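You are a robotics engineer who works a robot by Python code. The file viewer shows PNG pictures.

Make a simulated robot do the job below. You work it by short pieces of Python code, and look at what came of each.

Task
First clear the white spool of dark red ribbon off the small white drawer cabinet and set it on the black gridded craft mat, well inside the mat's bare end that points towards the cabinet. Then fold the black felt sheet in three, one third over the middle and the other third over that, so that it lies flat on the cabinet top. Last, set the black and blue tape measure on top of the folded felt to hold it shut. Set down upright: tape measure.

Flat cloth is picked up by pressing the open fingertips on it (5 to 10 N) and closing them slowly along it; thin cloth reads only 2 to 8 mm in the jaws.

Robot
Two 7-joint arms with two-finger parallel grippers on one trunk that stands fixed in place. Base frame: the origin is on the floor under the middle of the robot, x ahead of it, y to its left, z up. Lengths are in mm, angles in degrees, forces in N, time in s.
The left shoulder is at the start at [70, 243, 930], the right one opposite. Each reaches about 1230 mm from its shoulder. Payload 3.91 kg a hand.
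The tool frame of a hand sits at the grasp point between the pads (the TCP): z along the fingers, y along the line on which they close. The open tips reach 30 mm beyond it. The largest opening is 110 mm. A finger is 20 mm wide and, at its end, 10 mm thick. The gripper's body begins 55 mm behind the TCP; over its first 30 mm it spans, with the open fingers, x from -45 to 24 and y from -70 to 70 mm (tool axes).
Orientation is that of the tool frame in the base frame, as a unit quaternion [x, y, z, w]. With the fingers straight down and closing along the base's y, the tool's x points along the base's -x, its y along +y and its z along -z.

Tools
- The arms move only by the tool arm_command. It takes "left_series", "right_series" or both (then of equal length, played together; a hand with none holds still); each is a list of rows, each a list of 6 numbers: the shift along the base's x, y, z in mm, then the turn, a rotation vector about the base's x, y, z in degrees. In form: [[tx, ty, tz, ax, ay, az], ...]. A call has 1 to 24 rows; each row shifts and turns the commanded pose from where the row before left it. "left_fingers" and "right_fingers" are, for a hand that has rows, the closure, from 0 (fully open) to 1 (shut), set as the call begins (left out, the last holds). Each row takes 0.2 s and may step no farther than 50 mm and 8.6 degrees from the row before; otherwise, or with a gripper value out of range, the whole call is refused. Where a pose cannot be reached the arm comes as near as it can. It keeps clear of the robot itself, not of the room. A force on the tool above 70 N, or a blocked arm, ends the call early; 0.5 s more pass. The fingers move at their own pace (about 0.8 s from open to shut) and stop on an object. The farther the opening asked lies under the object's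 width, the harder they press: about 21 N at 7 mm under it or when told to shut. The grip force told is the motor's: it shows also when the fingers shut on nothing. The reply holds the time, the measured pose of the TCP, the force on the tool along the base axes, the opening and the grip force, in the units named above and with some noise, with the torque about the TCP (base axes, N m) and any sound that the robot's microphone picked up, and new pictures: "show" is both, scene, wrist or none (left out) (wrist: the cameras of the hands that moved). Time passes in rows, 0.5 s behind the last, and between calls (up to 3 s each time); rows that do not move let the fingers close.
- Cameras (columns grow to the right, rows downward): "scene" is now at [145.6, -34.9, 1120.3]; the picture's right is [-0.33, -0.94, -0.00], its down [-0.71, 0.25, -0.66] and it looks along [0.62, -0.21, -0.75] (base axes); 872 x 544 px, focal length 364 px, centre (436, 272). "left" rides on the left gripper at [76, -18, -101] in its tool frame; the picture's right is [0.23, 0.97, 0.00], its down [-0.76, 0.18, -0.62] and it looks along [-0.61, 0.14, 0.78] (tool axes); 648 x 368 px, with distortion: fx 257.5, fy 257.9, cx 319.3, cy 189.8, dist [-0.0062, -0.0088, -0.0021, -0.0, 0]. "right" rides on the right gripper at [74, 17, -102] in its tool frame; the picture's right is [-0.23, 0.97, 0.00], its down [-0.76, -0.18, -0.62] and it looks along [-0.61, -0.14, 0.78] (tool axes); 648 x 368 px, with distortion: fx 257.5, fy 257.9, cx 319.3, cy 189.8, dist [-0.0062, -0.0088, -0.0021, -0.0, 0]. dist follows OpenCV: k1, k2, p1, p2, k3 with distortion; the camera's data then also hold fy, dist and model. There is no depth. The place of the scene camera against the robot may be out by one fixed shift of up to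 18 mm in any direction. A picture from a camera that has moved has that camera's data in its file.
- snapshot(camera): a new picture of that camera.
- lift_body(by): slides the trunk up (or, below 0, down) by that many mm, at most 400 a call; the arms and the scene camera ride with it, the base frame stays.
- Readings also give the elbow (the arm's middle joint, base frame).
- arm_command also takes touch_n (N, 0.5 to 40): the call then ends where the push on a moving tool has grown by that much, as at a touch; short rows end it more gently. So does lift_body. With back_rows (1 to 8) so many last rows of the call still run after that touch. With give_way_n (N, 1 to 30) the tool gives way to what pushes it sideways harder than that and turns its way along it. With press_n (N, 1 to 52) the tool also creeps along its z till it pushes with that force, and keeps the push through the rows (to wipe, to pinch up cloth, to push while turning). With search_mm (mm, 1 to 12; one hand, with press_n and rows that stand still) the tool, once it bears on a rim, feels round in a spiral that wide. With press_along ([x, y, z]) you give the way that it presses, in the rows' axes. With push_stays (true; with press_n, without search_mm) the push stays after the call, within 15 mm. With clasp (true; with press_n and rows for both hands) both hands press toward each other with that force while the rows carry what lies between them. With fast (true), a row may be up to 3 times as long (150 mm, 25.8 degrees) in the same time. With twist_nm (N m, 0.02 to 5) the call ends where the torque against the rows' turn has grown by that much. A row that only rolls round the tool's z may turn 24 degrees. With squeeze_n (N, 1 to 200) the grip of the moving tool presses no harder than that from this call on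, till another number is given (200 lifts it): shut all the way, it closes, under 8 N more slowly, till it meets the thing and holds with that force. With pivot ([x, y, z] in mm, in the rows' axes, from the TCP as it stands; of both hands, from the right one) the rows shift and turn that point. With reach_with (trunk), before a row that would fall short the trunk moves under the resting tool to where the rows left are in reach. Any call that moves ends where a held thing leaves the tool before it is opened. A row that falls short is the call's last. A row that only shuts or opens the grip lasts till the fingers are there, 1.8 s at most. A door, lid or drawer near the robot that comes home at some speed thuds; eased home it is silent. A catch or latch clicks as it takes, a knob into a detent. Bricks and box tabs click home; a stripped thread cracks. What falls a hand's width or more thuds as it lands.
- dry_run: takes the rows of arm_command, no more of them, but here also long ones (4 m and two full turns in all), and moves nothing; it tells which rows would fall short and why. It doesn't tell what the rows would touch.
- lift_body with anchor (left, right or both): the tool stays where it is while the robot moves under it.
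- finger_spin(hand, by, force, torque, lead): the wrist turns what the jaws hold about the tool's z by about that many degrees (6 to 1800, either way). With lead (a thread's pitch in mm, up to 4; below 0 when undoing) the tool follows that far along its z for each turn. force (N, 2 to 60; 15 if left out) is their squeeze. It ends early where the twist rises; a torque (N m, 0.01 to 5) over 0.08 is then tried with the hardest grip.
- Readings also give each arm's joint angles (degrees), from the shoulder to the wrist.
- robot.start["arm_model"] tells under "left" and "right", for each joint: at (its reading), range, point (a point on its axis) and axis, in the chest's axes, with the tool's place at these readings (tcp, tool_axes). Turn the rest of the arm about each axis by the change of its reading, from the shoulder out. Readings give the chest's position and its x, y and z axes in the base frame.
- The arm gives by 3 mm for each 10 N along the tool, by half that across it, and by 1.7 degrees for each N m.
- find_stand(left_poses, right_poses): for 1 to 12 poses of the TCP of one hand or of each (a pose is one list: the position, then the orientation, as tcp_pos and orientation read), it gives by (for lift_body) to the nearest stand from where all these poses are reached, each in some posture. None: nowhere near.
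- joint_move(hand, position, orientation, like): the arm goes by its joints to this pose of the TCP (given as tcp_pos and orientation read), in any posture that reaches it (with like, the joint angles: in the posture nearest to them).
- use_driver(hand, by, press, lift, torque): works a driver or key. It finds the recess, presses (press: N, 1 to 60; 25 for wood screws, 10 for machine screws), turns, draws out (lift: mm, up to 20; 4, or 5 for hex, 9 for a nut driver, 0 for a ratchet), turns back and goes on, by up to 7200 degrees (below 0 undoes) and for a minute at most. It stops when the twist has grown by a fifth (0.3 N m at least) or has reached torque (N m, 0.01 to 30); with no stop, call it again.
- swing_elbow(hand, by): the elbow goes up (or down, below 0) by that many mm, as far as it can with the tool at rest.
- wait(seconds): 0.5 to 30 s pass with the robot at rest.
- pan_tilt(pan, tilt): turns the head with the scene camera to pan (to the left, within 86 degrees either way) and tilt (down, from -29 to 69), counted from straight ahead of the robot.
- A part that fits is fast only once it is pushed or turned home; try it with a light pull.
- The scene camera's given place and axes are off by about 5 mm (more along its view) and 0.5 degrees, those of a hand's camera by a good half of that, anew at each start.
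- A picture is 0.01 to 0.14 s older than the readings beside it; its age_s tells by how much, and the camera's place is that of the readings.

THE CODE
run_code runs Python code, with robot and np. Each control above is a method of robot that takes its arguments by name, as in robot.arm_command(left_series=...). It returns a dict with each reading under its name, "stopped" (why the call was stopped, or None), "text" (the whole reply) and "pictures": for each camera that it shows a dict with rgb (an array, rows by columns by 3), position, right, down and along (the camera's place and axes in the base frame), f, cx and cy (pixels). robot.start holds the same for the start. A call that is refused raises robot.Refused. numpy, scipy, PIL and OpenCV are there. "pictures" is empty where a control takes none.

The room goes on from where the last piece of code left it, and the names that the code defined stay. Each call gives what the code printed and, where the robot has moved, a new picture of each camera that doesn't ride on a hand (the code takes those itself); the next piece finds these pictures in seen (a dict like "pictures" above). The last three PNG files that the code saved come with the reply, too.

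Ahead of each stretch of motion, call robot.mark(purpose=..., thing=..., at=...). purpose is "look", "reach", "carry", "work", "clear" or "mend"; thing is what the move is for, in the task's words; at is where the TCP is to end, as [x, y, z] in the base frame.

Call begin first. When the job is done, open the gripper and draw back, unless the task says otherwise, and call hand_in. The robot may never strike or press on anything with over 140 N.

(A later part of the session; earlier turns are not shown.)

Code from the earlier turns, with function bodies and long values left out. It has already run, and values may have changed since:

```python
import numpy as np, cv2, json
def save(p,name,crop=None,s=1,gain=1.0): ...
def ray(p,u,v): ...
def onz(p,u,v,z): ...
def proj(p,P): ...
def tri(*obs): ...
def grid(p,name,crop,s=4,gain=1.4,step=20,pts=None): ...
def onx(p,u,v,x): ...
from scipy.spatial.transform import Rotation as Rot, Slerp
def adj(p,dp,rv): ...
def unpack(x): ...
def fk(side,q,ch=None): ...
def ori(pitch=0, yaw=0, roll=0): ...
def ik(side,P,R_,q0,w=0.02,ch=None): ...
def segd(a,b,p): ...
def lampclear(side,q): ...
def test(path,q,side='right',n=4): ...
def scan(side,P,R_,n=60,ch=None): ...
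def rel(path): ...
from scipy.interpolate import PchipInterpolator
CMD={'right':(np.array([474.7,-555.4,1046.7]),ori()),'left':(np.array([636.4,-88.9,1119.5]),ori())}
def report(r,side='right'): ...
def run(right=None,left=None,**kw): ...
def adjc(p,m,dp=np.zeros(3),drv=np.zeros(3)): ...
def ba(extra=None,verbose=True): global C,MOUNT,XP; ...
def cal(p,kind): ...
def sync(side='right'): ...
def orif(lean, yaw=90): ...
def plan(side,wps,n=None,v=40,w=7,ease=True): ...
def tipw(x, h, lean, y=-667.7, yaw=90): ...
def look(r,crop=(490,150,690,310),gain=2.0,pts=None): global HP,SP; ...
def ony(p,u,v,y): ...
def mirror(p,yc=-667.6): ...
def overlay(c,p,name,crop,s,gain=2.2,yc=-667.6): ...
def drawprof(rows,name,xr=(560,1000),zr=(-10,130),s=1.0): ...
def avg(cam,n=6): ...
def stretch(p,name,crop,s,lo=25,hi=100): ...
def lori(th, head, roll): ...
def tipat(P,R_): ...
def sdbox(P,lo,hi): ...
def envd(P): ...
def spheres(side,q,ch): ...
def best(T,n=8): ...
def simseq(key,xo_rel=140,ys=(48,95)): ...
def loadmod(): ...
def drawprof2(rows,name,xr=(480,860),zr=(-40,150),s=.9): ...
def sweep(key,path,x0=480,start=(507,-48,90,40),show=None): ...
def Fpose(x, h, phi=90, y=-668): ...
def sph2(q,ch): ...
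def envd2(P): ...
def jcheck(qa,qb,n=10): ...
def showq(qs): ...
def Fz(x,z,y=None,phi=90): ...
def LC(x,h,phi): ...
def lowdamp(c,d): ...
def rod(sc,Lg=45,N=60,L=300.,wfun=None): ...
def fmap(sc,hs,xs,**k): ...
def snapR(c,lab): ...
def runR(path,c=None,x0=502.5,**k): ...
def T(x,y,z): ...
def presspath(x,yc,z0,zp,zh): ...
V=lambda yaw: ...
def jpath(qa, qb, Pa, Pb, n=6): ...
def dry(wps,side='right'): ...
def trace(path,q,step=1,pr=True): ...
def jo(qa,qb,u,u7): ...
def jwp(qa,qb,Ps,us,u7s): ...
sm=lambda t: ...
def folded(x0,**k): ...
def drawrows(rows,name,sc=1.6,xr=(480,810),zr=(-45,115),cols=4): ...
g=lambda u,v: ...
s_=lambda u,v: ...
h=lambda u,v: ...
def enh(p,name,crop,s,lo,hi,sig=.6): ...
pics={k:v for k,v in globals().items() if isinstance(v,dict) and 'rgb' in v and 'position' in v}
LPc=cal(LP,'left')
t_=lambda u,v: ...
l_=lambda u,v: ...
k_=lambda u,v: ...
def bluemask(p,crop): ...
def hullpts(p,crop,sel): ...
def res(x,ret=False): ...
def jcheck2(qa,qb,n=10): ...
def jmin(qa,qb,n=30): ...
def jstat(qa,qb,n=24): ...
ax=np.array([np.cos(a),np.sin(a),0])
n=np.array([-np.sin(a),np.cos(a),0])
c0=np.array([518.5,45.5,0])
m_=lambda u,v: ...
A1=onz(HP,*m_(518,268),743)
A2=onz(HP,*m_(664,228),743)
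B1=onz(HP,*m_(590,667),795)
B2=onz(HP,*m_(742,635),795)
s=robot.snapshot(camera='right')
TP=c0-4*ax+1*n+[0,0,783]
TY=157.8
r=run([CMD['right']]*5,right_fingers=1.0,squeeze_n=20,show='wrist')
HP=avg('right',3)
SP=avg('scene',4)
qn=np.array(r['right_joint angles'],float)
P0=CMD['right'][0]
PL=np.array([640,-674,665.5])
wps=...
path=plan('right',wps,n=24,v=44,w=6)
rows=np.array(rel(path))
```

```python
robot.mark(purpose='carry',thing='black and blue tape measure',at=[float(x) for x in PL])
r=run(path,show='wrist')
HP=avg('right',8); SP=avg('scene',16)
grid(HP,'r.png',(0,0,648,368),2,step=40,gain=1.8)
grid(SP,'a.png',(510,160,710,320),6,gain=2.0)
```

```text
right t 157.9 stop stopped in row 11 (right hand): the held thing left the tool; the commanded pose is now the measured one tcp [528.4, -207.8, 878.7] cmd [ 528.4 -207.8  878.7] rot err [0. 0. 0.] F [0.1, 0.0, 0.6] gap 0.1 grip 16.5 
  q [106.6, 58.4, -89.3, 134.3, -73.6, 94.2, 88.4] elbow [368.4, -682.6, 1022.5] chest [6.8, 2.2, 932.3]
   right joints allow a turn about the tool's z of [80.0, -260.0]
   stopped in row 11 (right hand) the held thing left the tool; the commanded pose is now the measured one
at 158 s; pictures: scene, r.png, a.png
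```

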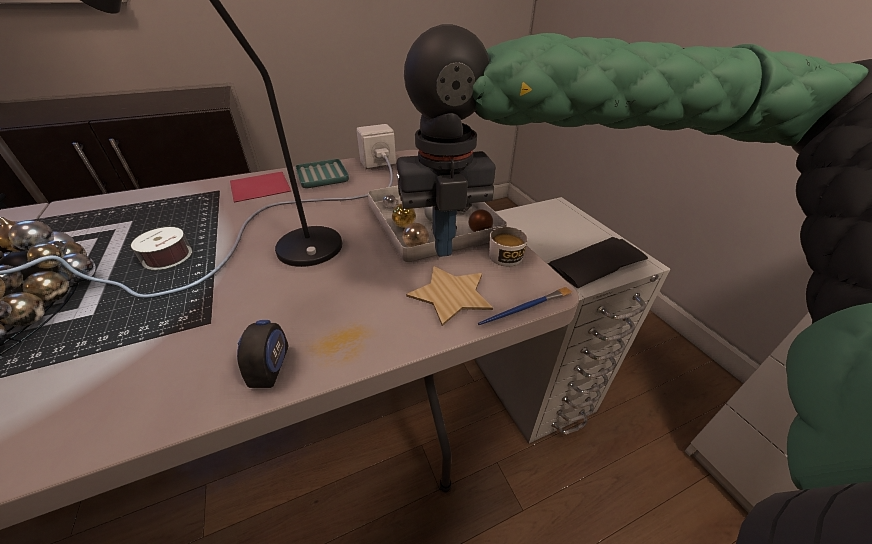

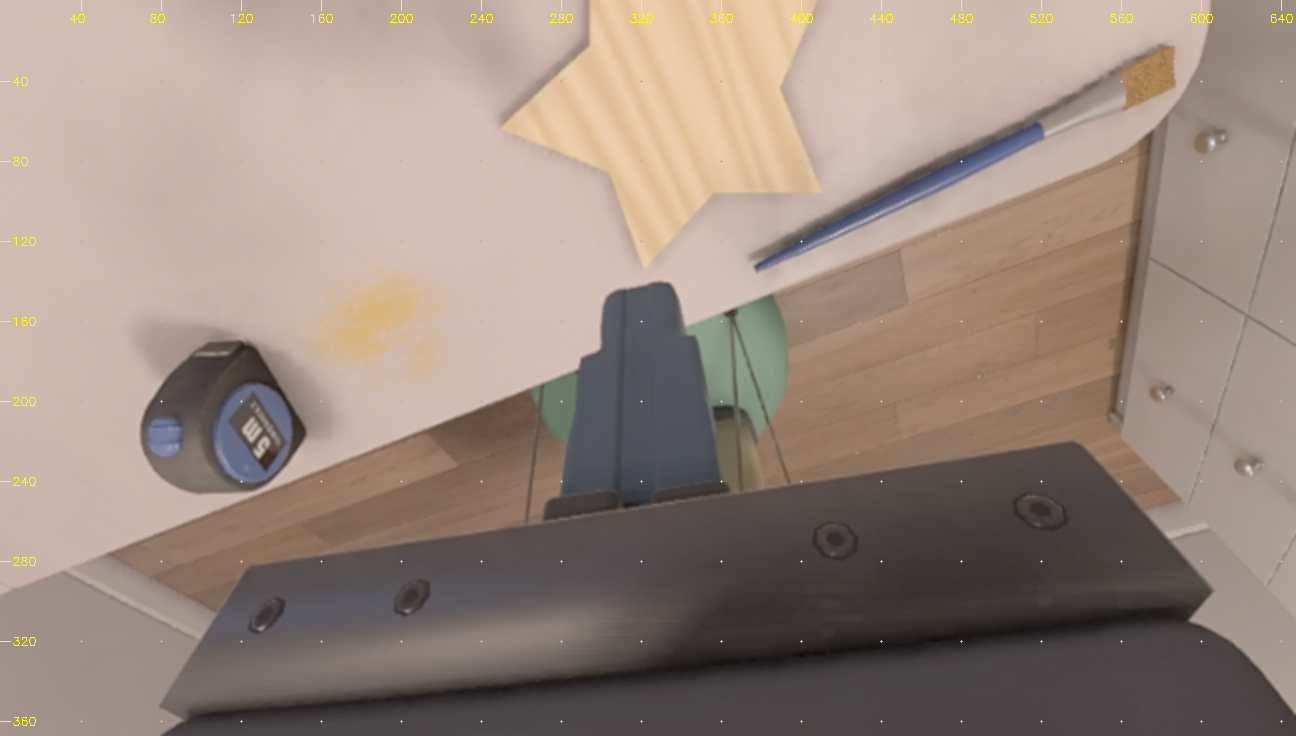

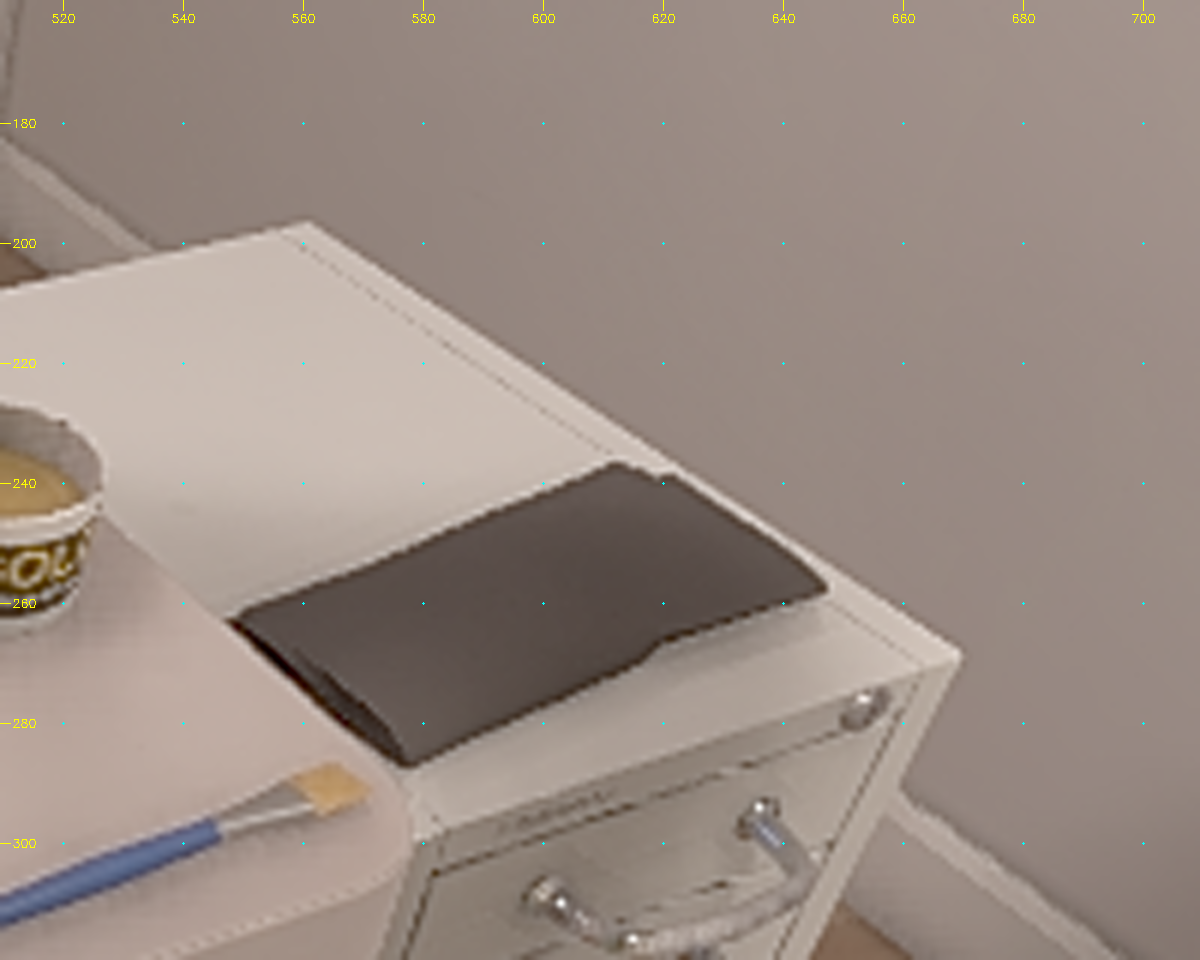

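```python
print(r['text'])
pts=[c0+ax*i+n*j*15+[0,0,740] for i in(-34,29) for j in(-1,1)]+[(535.5,37.8,803)]
grid(SP,'a.png',(215,300,315,400),10,gain=1.8,step=10,pts=pts)
grid(HP,'r.png',(50,150,180,270),8,step=10,gain=1.6,pts=pts)
LP2=avg('left',8); grid(LP2,'l.png',(0,0,80,64),14,step=10,gain=1.8,pts=pts)
```

```text
clock: 157.9
left_tcp_pos: [462.7, 475.7, 1108.3]
left_orientation: [0.001, 1.0, 0.0, -0.002]
left_force: [0.3, -0.3, 0.0]
left_ft_torque: [0.0, -0.02, 0.02]
left_finger_gap: 110.0
left_grasp_force: 0.1
left_joint angles: [169.0, 77.7, -129.0, 120.7, -56.6, 115.4, -134.8]
left_elbow: [121.1, 765.6, 1069.9]
right_tcp_pos: [528.4, -207.8, 878.7]
right_orientation: [0.994, -0.105, -0.002, 0.0]
right_force: [0.1, 0.0, 0.6]
right_ft_torque: [-0.03, 0.01, 0.03]
right_finger_gap: 0.1
right_grasp_force: 16.5
right_joint angles: [106.6, 58.4, -89.3, 134.3, -73.6, 94.2, 88.4]
right_elbow: [368.4, -682.6, 1022.5]
right joints allow a turn about the tool's z of: [80.0, -260.0]
trunk travel left (down, up): [-378.0, 562.0]
chest position: [6.8, 2.2, 932.3]
chest axes: [[1.0, -0.0009, -0.007], [0.0009, 1.0, -0.0026], [0.007, 0.0026, 1.0]]
head pan, tilt: [-23.9, 37.9]
stopped in row 11 (right hand): the held thing left the tool; the commanded pose is now the measured one
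at 158 s; pictures: a.png, r.png, l.png
```

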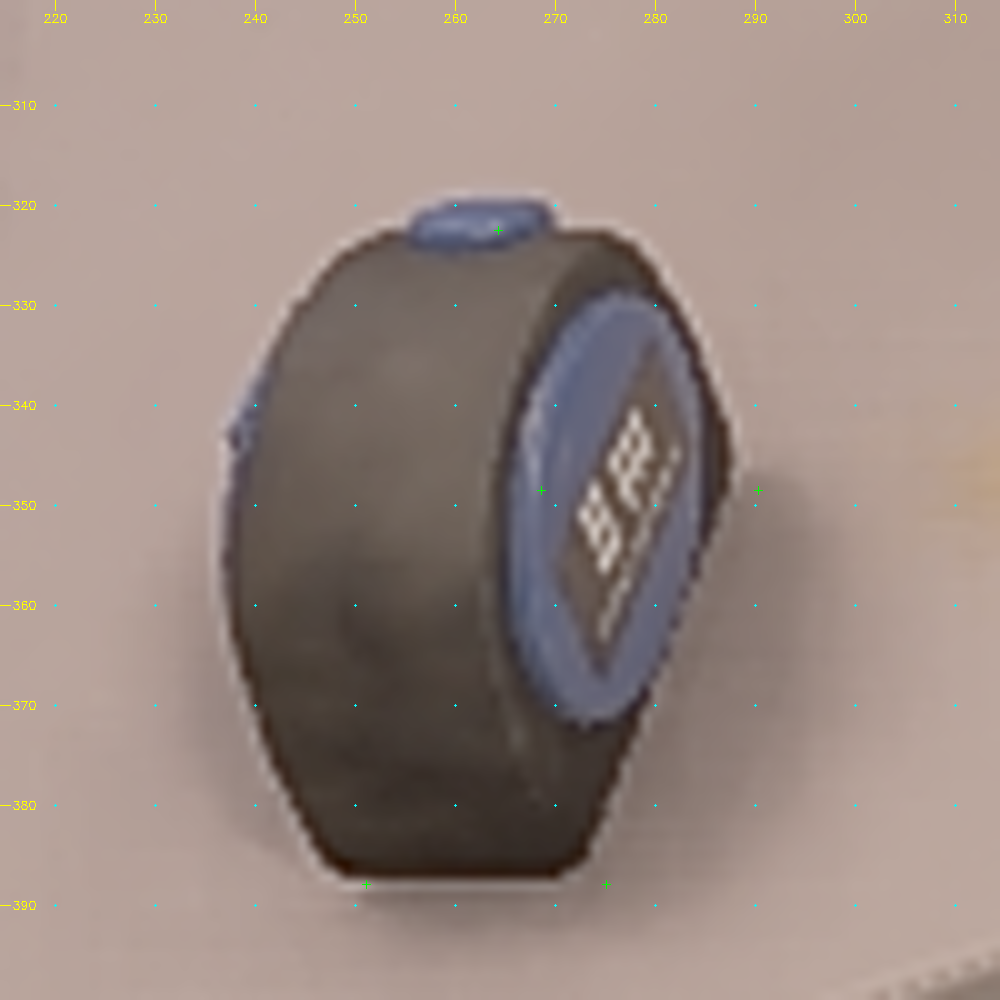

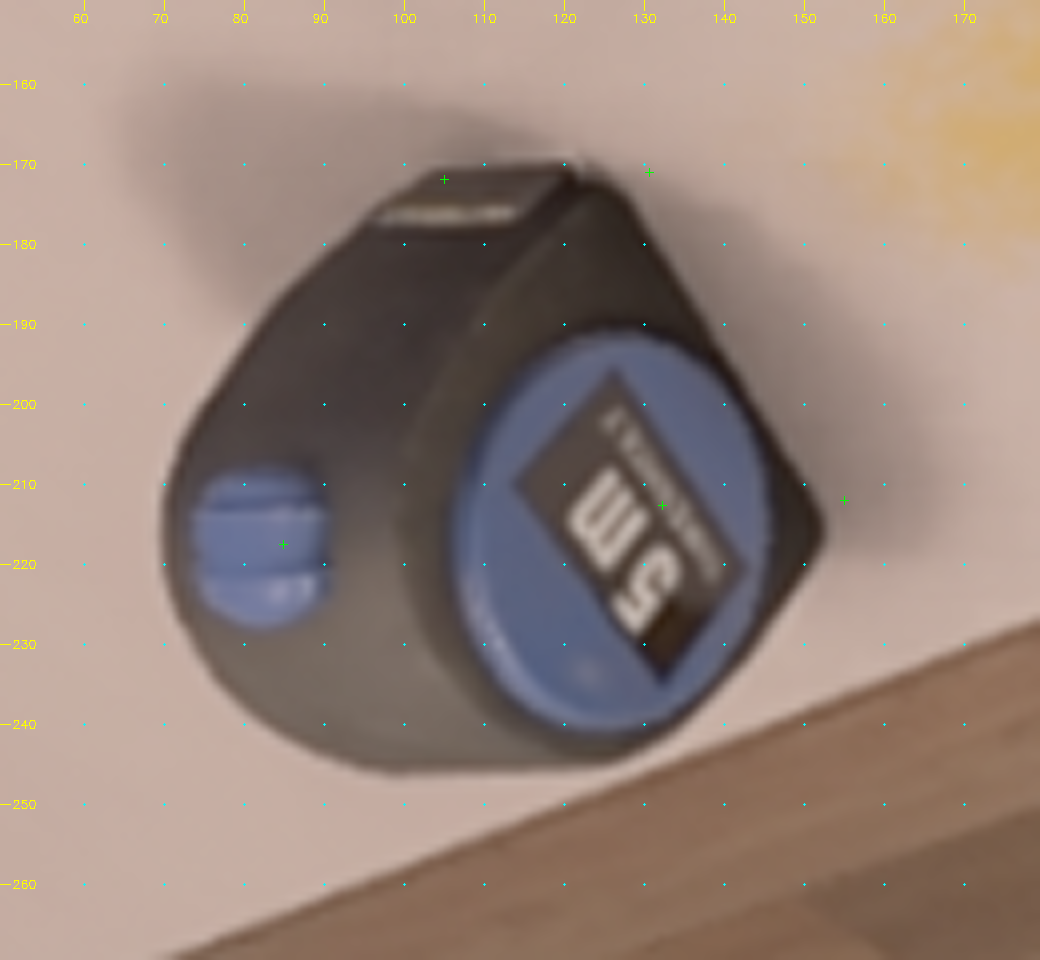

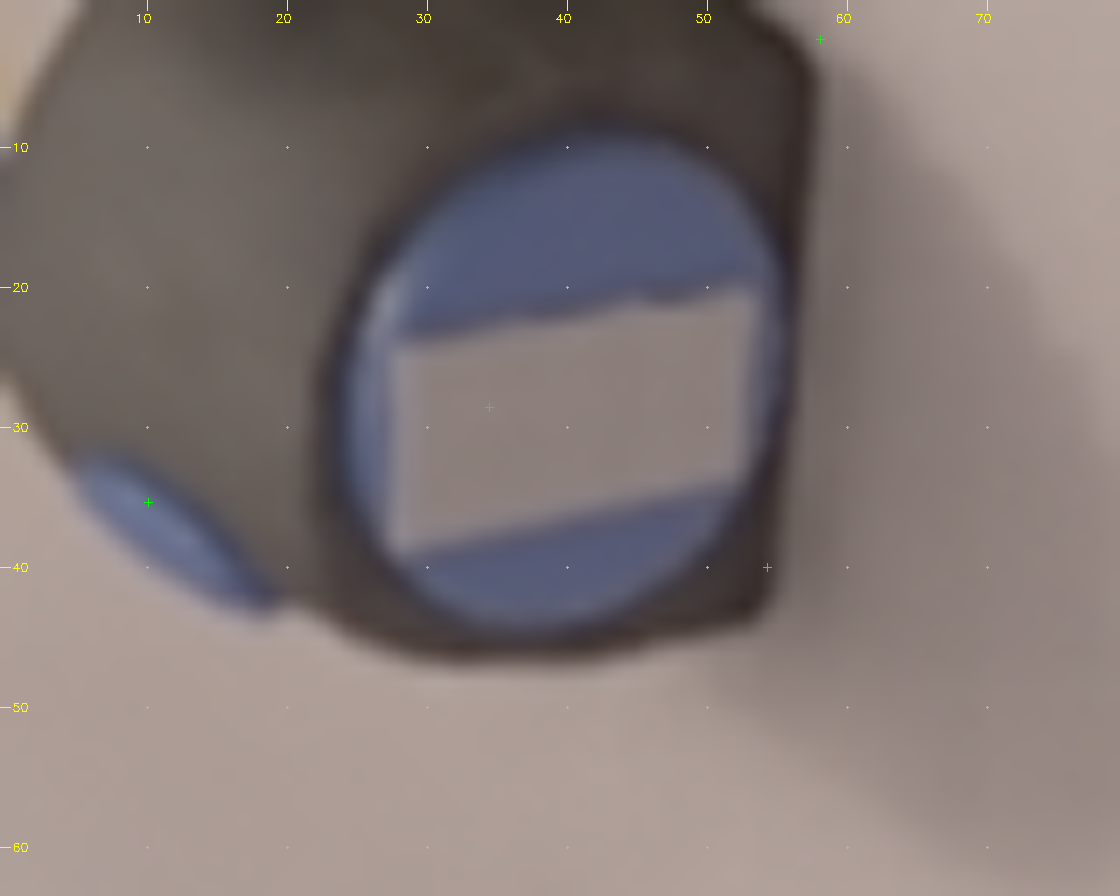

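```python
def shiftpatch(pa,pb,P,w=14):
    # residual shift (px) of the patch about the world point P between two pictures
    ua,ub=proj(pa,P),proj(pb,P); S=6
    f=lambda p,uv: cv2.warpAffine(p['rgb'].astype(np.float32).mean(2),np.array([[S,0,-S*(uv[0]-w)],[0,S,-S*(uv[1]-w)]]),(2*w*S,2*w*S),flags=cv2.INTER_CUBIC,borderMode=cv2.BORDER_REPLICATE)
    A_,B_=f(pa,ua),f(pb,ub); M=np.eye(2,3,dtype=np.float32)
    cc,M=cv2.findTransformECC(A_,B_,M,cv2.MOTION_TRANSLATION,(3,200,1e-6),None,5)
    return (M[:,2]/S).round(2),round(cc,3)
So=pics['SP']; SP=avg('scene',20)
matc=onz(So,209,318,741)
for nm,P in (('tape bottom',(488,61,742)),('tape top',(530,40,803)),('tape label',(512,30,772)),('mat corner',matc),('star tip',onz(So,442,315,745)),('brush',onz(So,484,316,743)),('lamp',onz(So,310,249,760))):
    print('scene',nm,shiftpatch(So,SP,P,12))
LP2=avg('left',12)
for nm,P in (('tape clip',(522,63,772)),('tape btn',(536,38,803)),('mat corner',onz(LPc,116,102,741)),('lamp',onz(LPc,40,140,760)),('seam',onz(LPc,315,32,740))):
    print('left',nm,shiftpatch(LPc,LP2,P,12))
print('button now',tri((HP,50+262/8-.5,150+545/8-.5),(SP,*t_(481,222)),(LP2,*l_(170,533))))
```

```text
scene tape bottom (array([-1.73, -1.38], dtype=float32), 0.993)
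scene tape top (array([-2.18, -1.06], dtype=float32), 0.99)
scene tape label (array([-1.99, -1.11], dtype=float32), 0.917)
scene mat corner (array([-0.25,  0.06], dtype=float32), 0.979)
scene star tip (array([ 0.03, -0.07], dtype=float32), 0.938)
scene brush (array([ 0.43, -0.28], dtype=float32), 0.948)
scene lamp (array([-0.05, -0.13], dtype=float32), 0.987)
left tape clip (array([1.78, 1.49], dtype=float32), 0.989)
left tape btn (array([1.87, 1.85], dtype=float32), 0.997)
left mat corner (array([-0.29, -0.54], dtype=float32), 0.993)
left lamp (array([-0.07, -0.47], dtype=float32), 0.997)
left seam (array([-0.28, -0.79], dtype=float32), 0.999)
button now (array([537.3,  39.6, 803.6]), [0.5, 0.1, 0.6])
at 158 s; pictures: none, as the robot has not moved
```

```python
TP=np.array([517.2,49.2,777.5])
robot.mark(purpose='mend',thing='black and blue tape measure',at=[float(x) for x in TP])
CMD['right']=(np.array(r['right_tcp_pos'],float),Rot.from_quat(r['right_orientation']))
path=plan('right',[((523,-80,882),V(163)),((518,30,875),V(158.5)),(TP+[0,0,68],V(TY)),(TP+[0,0,35],V(TY)),(TP,V(TY))],v=28,w=6)
qn=np.array(r['right_joint angles'],float); qe,mn=trace(path,qn,4)
r=run(path,right_fingers=0.3,squeeze_n=200,show='wrist')
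HP=avg('right',3); SP=avg('scene',4)
grid(HP,'r.png',(0,0,648,368),2,step=40,gain=1.5)
grid(SP,'a.png',(180,260,340,400),6,gain=1.8)
```

```text
0 [ 528. -208.  879.] [107.  59. -89. 133. -73.  95.  87.] 0.0 clear [107. 345. 125. 116. 410. 237.] elb [ 369. -679. 1014.]
4 [ 525. -127.  882.] [107.  49. -89. 132. -72.  93.  99.] 0.0 clear [110. 379. 149. 181. 419. 309.] elb [ 436. -619. 1038.]
8 [520. -23. 881.] [108.  36. -90. 129. -72.  89. 112.] 0.0 clear [109. 391. 189. 236. 446. 421.] elb [ 507. -524. 1064.]
12 [517.  49. 832.] [105.  27. -93. 126. -76.  85. 120.] 0.0 clear [ 60. 385. 216. 211. 452. 507.] elb [ 551. -449. 1053.]
right t 161.3 stop None tcp [516.3, 51.1, 777.8] cmd [517.2  49.2 777.5] rot err [-0.  -0.2  0.3] F [-1.0, 0.6, 0.1] gap 77.0 grip 0.0 
  q [101.8, 26.0, -96.4, 127.6, -82.9, 82.7, 122.6] elbow [562.9, -448.0, 1031.6] chest [6.5, 2.3, 930.6]
   right joints allow a turn about the tool's z of [50.0, -290.0]
at 161 s; pictures: scene, r.png, a.png
```

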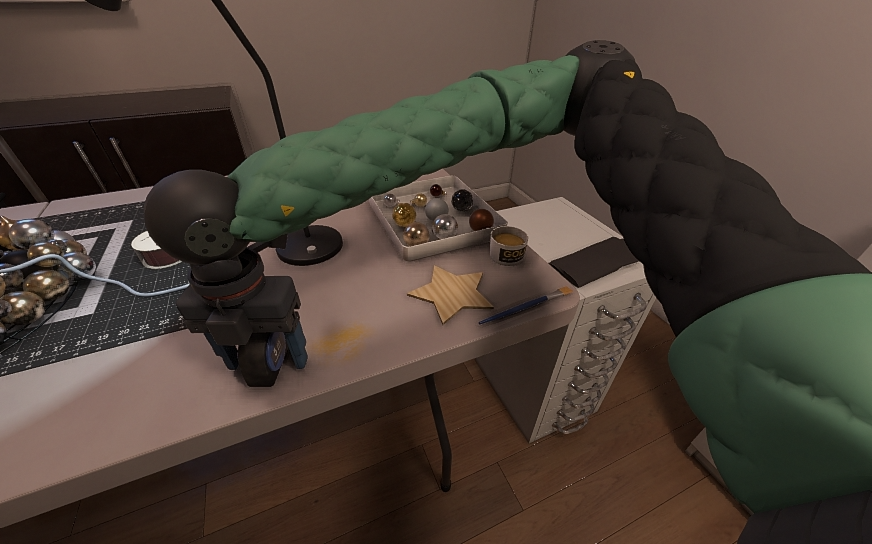

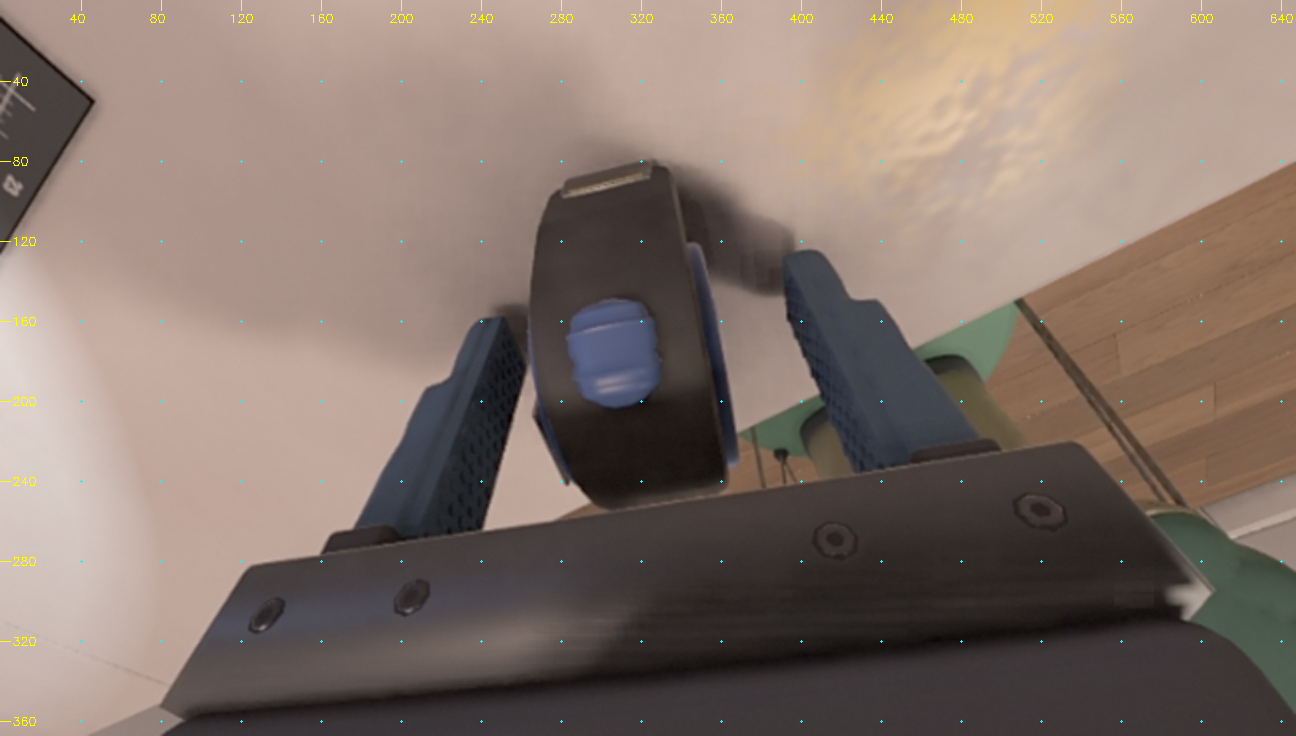

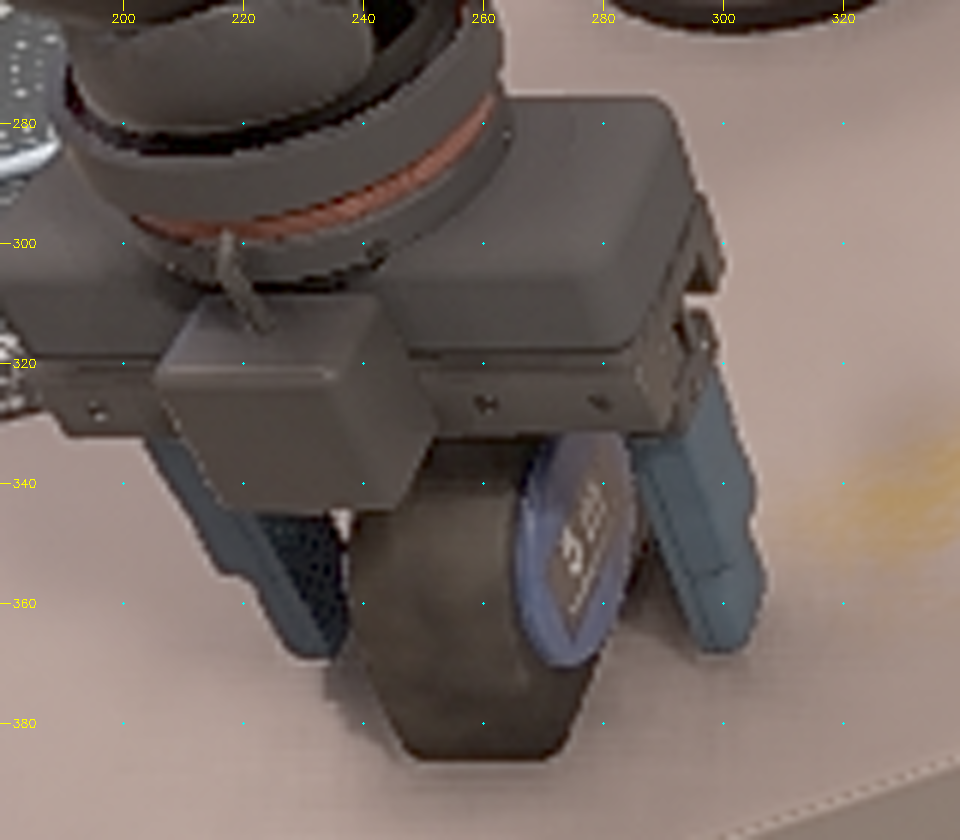

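```python
r=run([CMD['right']]*3,right_fingers=1.0,show='wrist')
G0=cal(r['pictures']['right'],'right')
P0=CMD['right'][0].copy()
r=run([(P0+[0,0,z],V(TY)) for z in (0,1.5,4,7,10,12,12,12,12)],show='wrist'); print(r['right_ft_torque'])
HP=avg('right',3); SP=avg('scene',4)
grid(G0,'g.png',(220,60,420,280),4,step=20,gain=1.5)
grid(HP,'r.png',(220,60,420,280),4,step=20,gain=1.5)
grid(SP,'a.png',(180,260,340,400),6,gain=1.8)
```

```text
right t 162.4 stop None tcp [516.5, 51.2, 778.0] cmd [517.2  49.2 777.5] rot err [ 0.1 -0.1  0.3] F [-0.5, 0.3, 0.2] gap 32.0 grip 20.8 
  q [101.8, 26.0, -96.3, 127.6, -83.0, 82.6, 122.6] elbow [560.5, -445.7, 1030.0] chest [6.5, 2.3, 930.6]
   left_mean force [-0.08, 0.01, -0.28]
   right_mean force [0.13, -0.06, -0.04]
   right joints allow a turn about the tool's z of [50.0, -290.0]
right t 164.1 stop None tcp [516.8, 51.8, 788.6] cmd [517.2  49.2 789.5] rot err [ 0.1 -0.1  0.3] F [0.7, -0.8, -1.9] gap 32.0 grip 21.1 
  q [102.4, 26.2, -95.4, 127.4, -81.7, 83.2, 122.3] elbow [557.2, -447.6, 1033.6] chest [6.6, 2.3, 930.6]
   left_mean force [-0.28, -0.03, -0.07]
   right_mean force [0.49, 0.13, -2.51]
   right joints allow a turn about the tool's z of [50.0, -290.0]
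[0.0, 0.03, 0.03]
at 164 s; pictures: scene, g.png, r.png, a.png
```

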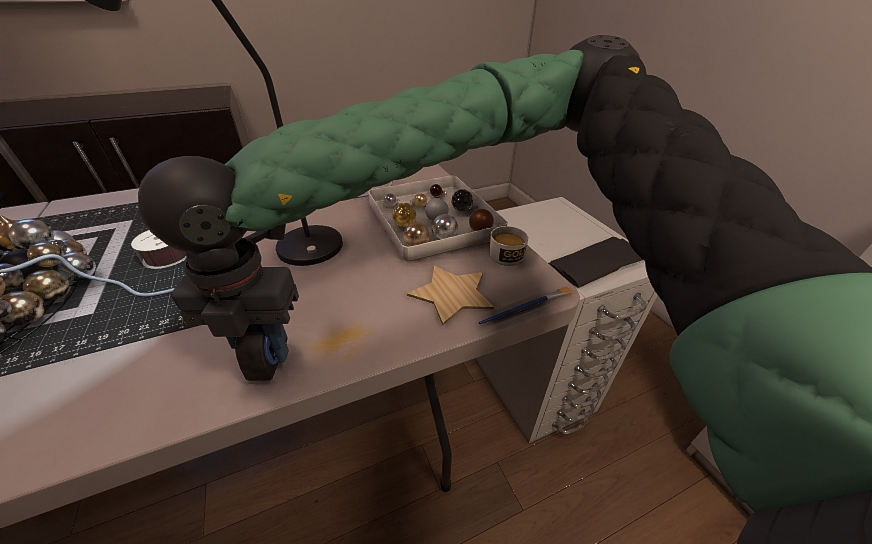

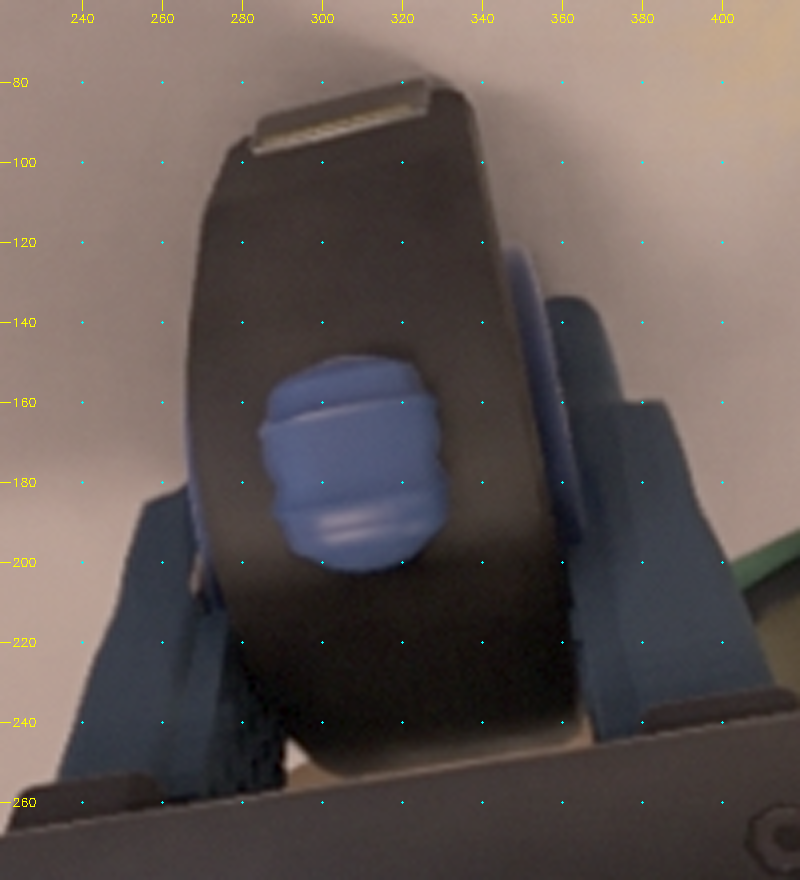

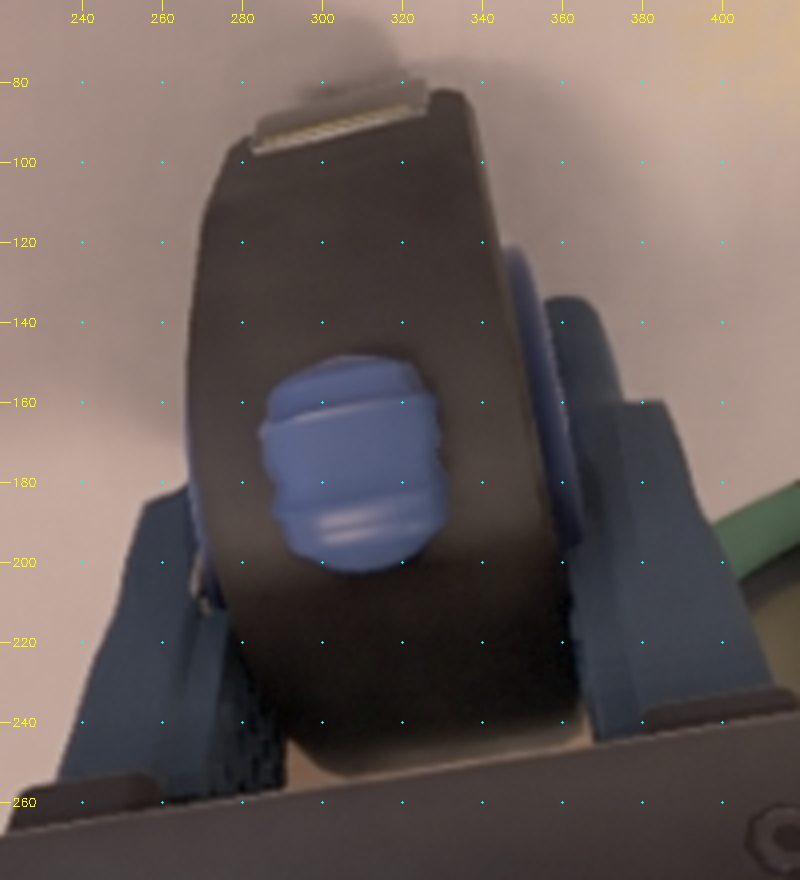

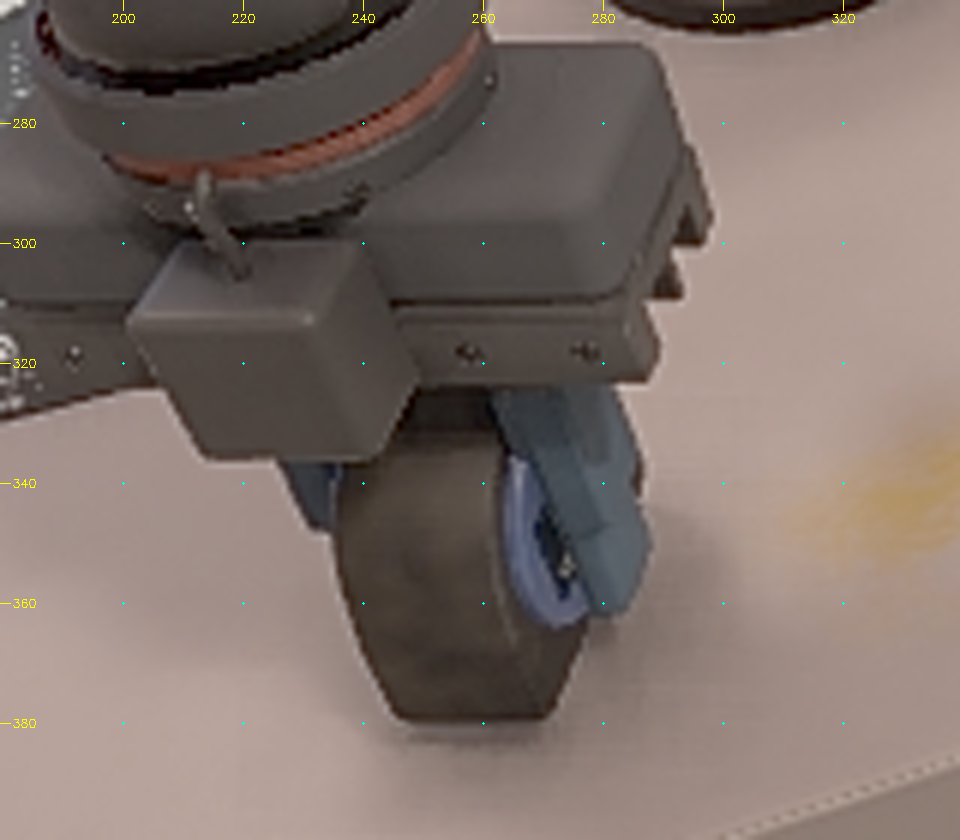

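```python
PL=np.array([640,-674,662.5])
robot.mark(purpose='carry',thing='black and blue tape measure',at=[float(x) for x in PL])
P0=CMD['right'][0].copy()
r=run(plan('right',[(P0+[0,0,40],V(TY))],v=16),show='wrist'); print(r['right_ft_torque'])
HP=avg('right',3)
def slip(pa,pb,box=(285,145,332,205)):
    x0,y0,x1,y1=box; f=lambda p: cv2.resize(p['rgb'][y0-8:y1+8,x0-8:x1+8].astype(np.float32)[...,2]-p['rgb'][y0-8:y1+8,x0-8:x1+8].astype(np.float32)[...,0],None,fx=4,fy=4,interpolation=cv2.INTER_CUBIC)
    cc,M=cv2.findTransformECC(f(pa),f(pb),np.eye(2,3,dtype=np.float32),cv2.MOTION_TRANSLATION,(3,200,1e-6),None,5); return (M[:,2]/4).round(2),round(cc,3)
print(slip(G0,HP))
grid(HP,'r.png',(220,60,420,280),4,step=20,gain=1.5)
```

```text
right t 165.6 stop None tcp [516.9, 50.7, 829.1] cmd [517.2  49.2 829.5] rot err [ 0.1 -0.1  0.3] F [0.3, -1.0, -2.0] gap 32.0 grip 21.1 
  q [105.1, 26.5, -93.2, 126.7, -77.7, 84.7, 121.3] elbow [554.0, -449.7, 1060.4] chest [6.4, 3.5, 931.8]
   right joints allow a turn about the tool's z of [50.0, -290.0]
[-0.01, 0.02, 0.01]
(array([-0.09, -0.01], dtype=float32), 0.999)
at 166 s; pictures: scene, r.png
```

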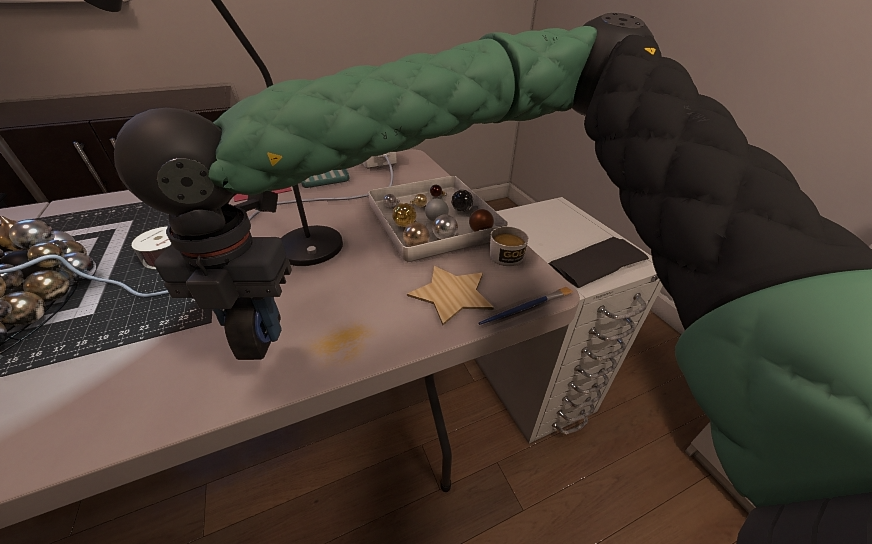

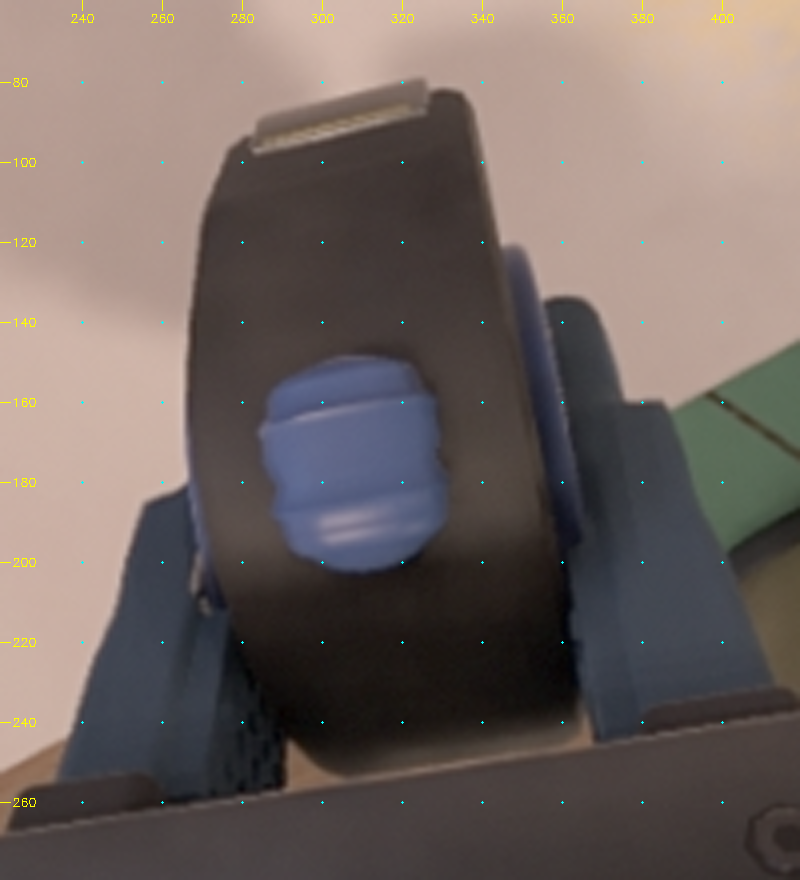

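```python
wps=[((519,5,852),V(160)),((522,-150,866),V(166)),((540,-380,868),V(175)),((592,-570,845),V(182)),((632,-660,785),V(184.5)),(PL+[0,0,55],V(184.5))]
path=plan('right',wps,n=24,v=44,w=6)
# gentler start and stop
Pp=np.array([p for p,_ in path]); sl=Slerp(np.arange(25),Rot.concatenate([q for _,q in path])); cum=np.r_[0,np.cumsum(np.linalg.norm(np.diff(Pp,axis=0),axis=1))]
wts=np.ones(24); wts[:4]=[.18,.42,.66,.88]; wts[-4:]=[.88,.66,.42,.18]
uu=np.clip(np.interp(np.r_[0,np.cumsum(wts)]/wts.sum()*cum[-1],cum,np.arange(25)),0,24); Fp=PchipInterpolator(np.arange(25),Pp)
path=[(Fp(u),sl(u)) for u in uu]
print(np.linalg.norm(np.array(rel(path))[:,:3],axis=1).round())
qe,mn=trace(path,np.array(r['right_joint angles'],float),4)
r=run(path,show='wrist')
HP=avg('right',8); SP=avg('scene',16); print(slip(G0,HP))
grid(HP,'r.png',(0,0,648,368),2,step=40,gain=1.8)
grid(SP,'a.png',(510,160,710,320),6,gain=2.0)
```

```text
[ 6. 17. 27. 37. 41. 41. 41. 41. 41. 41. 41. 41. 41. 41. 41. 41. 41. 41.
 41. 41. 36. 28. 17.  6.]
0 [517.  49. 830.] [105.  27. -93. 126. -77.  85. 120.] 0.0 clear [ 57. 384. 215. 209. 451. 507.] elb [ 551. -449. 1052.]
4 [520. -32. 858.] [107.  37. -91. 130. -74.  88. 111.] 0.0 clear [ 86. 380. 180. 222. 433. 413.] elb [ 505. -532. 1053.]
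8 [ 524. -193.  867.] [107.  57. -91. 134. -74.  93.  90.] 0.0 clear [ 95. 349. 130. 122. 409. 246.] elb [ 379. -671. 1017.]
12 [ 537. -355.  868.] [107.  75. -91. 131. -76.  99.  63.] 0.0 clear [ 96. 244. 112.  68. 325. 166.] elb [ 239. -749.  973.]
16 [ 572. -513.  856.] [105.  84. -92. 120. -82. 101.  36.] 0.0 clear [ 86. 204.  92.  59. 257. 144.] elb [ 155. -771.  946.]
20 [ 628. -651.  799.] [101.  86. -95. 104. -88.  96.  14.] 0.0 clear [147. 147. 176. 171. 210. 142.] elb [ 145. -773.  935.]
24 [ 640. -674.  718.] [ 97.  85. -99. 101. -90.  88.  11.] 0.0 clear [165.  65. 195. 194. 141. 143.] elb [ 150. -772.  927.]
right t 171.3 stop None tcp [640.8, -673.6, 719.2] cmd [ 640.  -674.   717.5] rot err [0.1 0.  0.1] F [-0.5, 1.0, -2.7] gap 32.0 grip 20.9 
  q [89.2, 85.7, -91.7, 102.2, -90.7, 87.1, 11.9] elbow [147.8, -780.5, 936.7] chest [4.0, -1.3, 937.4]
   right joints allow a turn about the tool's z of [160.0, -180.0]
(array([-0.23, -0.24], dtype=float32), 0.99)
at 171 s; pictures: scene, r.png, a.png
```

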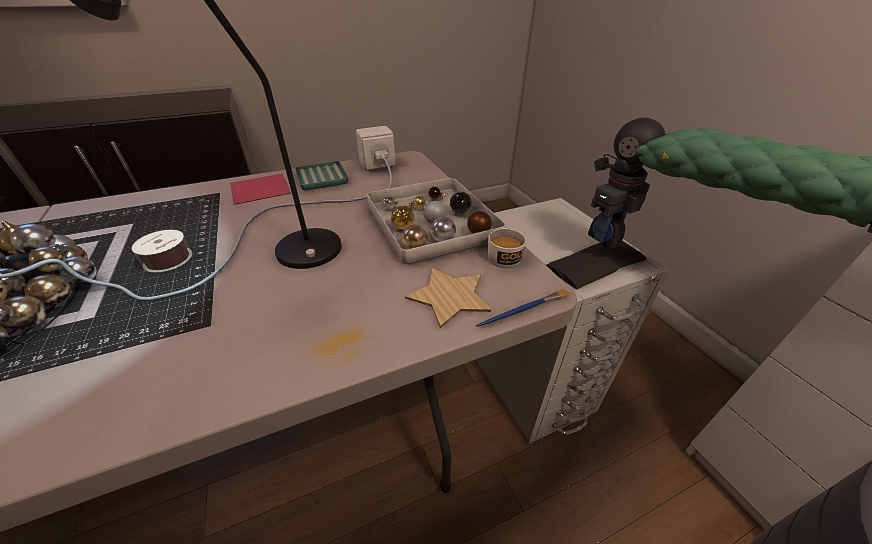

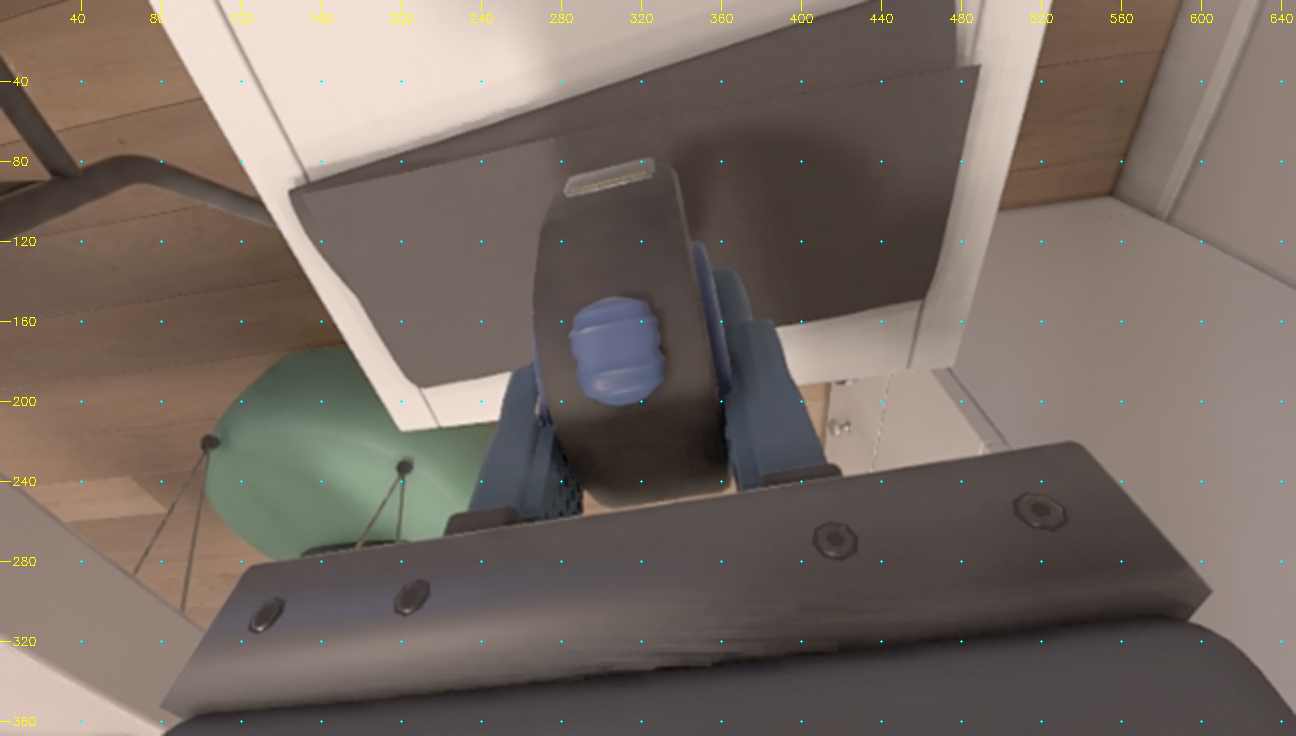

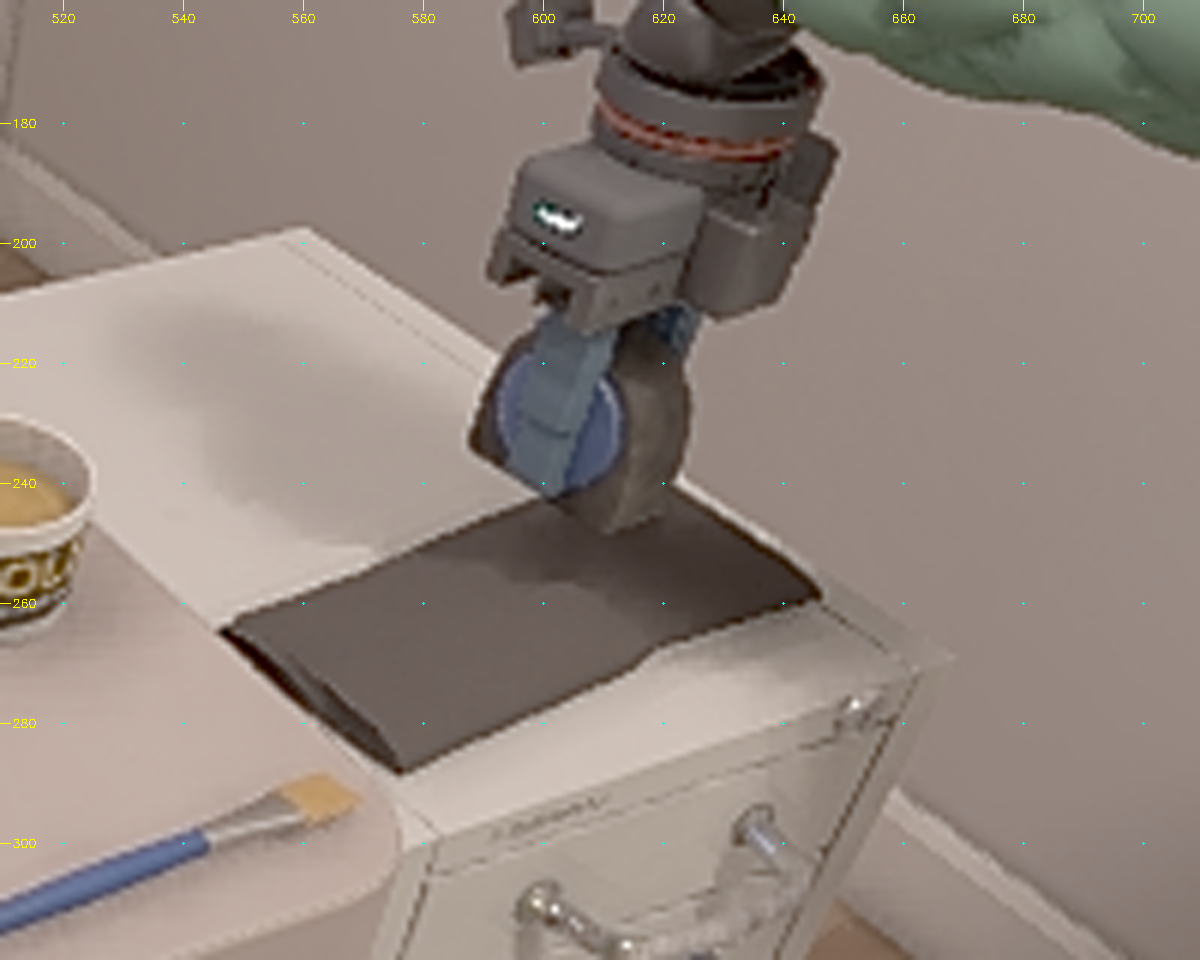

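```python
HP=avg('right',20)
stretch(HP,'r.png',(120,0,520,220),3.4,lo=15,hi=85)
for nm,u,v,z in [('crease1 L',144.5,94.5,622),('crease1 M',300,43.5,622),('crease1 R',434,1,622),('flap L',150,97.5,628),('flap M',300,66,628),('flap R',489,32,628),('notch R',478,34,625),('inner R',475,2,625),('fold2 L',211,193,622),('fold2 R',460,149.5,622),('fold2 R2',392,163,622),('left side',179,148,622),('left side2',150,112,620)]:
    print(nm,onz(HP,u,v,z).round(1))
```

```text
crease1 L [ 673.1 -544.8  622. ]
crease1 M [ 688.6 -668.   622. ]
crease1 R [ 699.3 -754.8  622. ]
flap L [ 671.7 -551.9  628. ]
flap M [ 676.1 -665.9  628. ]
flap R [ 678.3 -789.7  628. ]
notch R [ 677.5 -784.4  625. ]
inner R [ 695.6 -778.9  625. ]
fold2 L [ 574.7 -556.1  622. ]
fold2 R [ 588.6 -789.8  622. ]
fold2 R2 [ 583.5 -731.5  622. ]
left side [ 626.3 -548.9  622. ]
left side2 [ 659.2 -540.   620. ]
at 171 s; pictures: r.png
```

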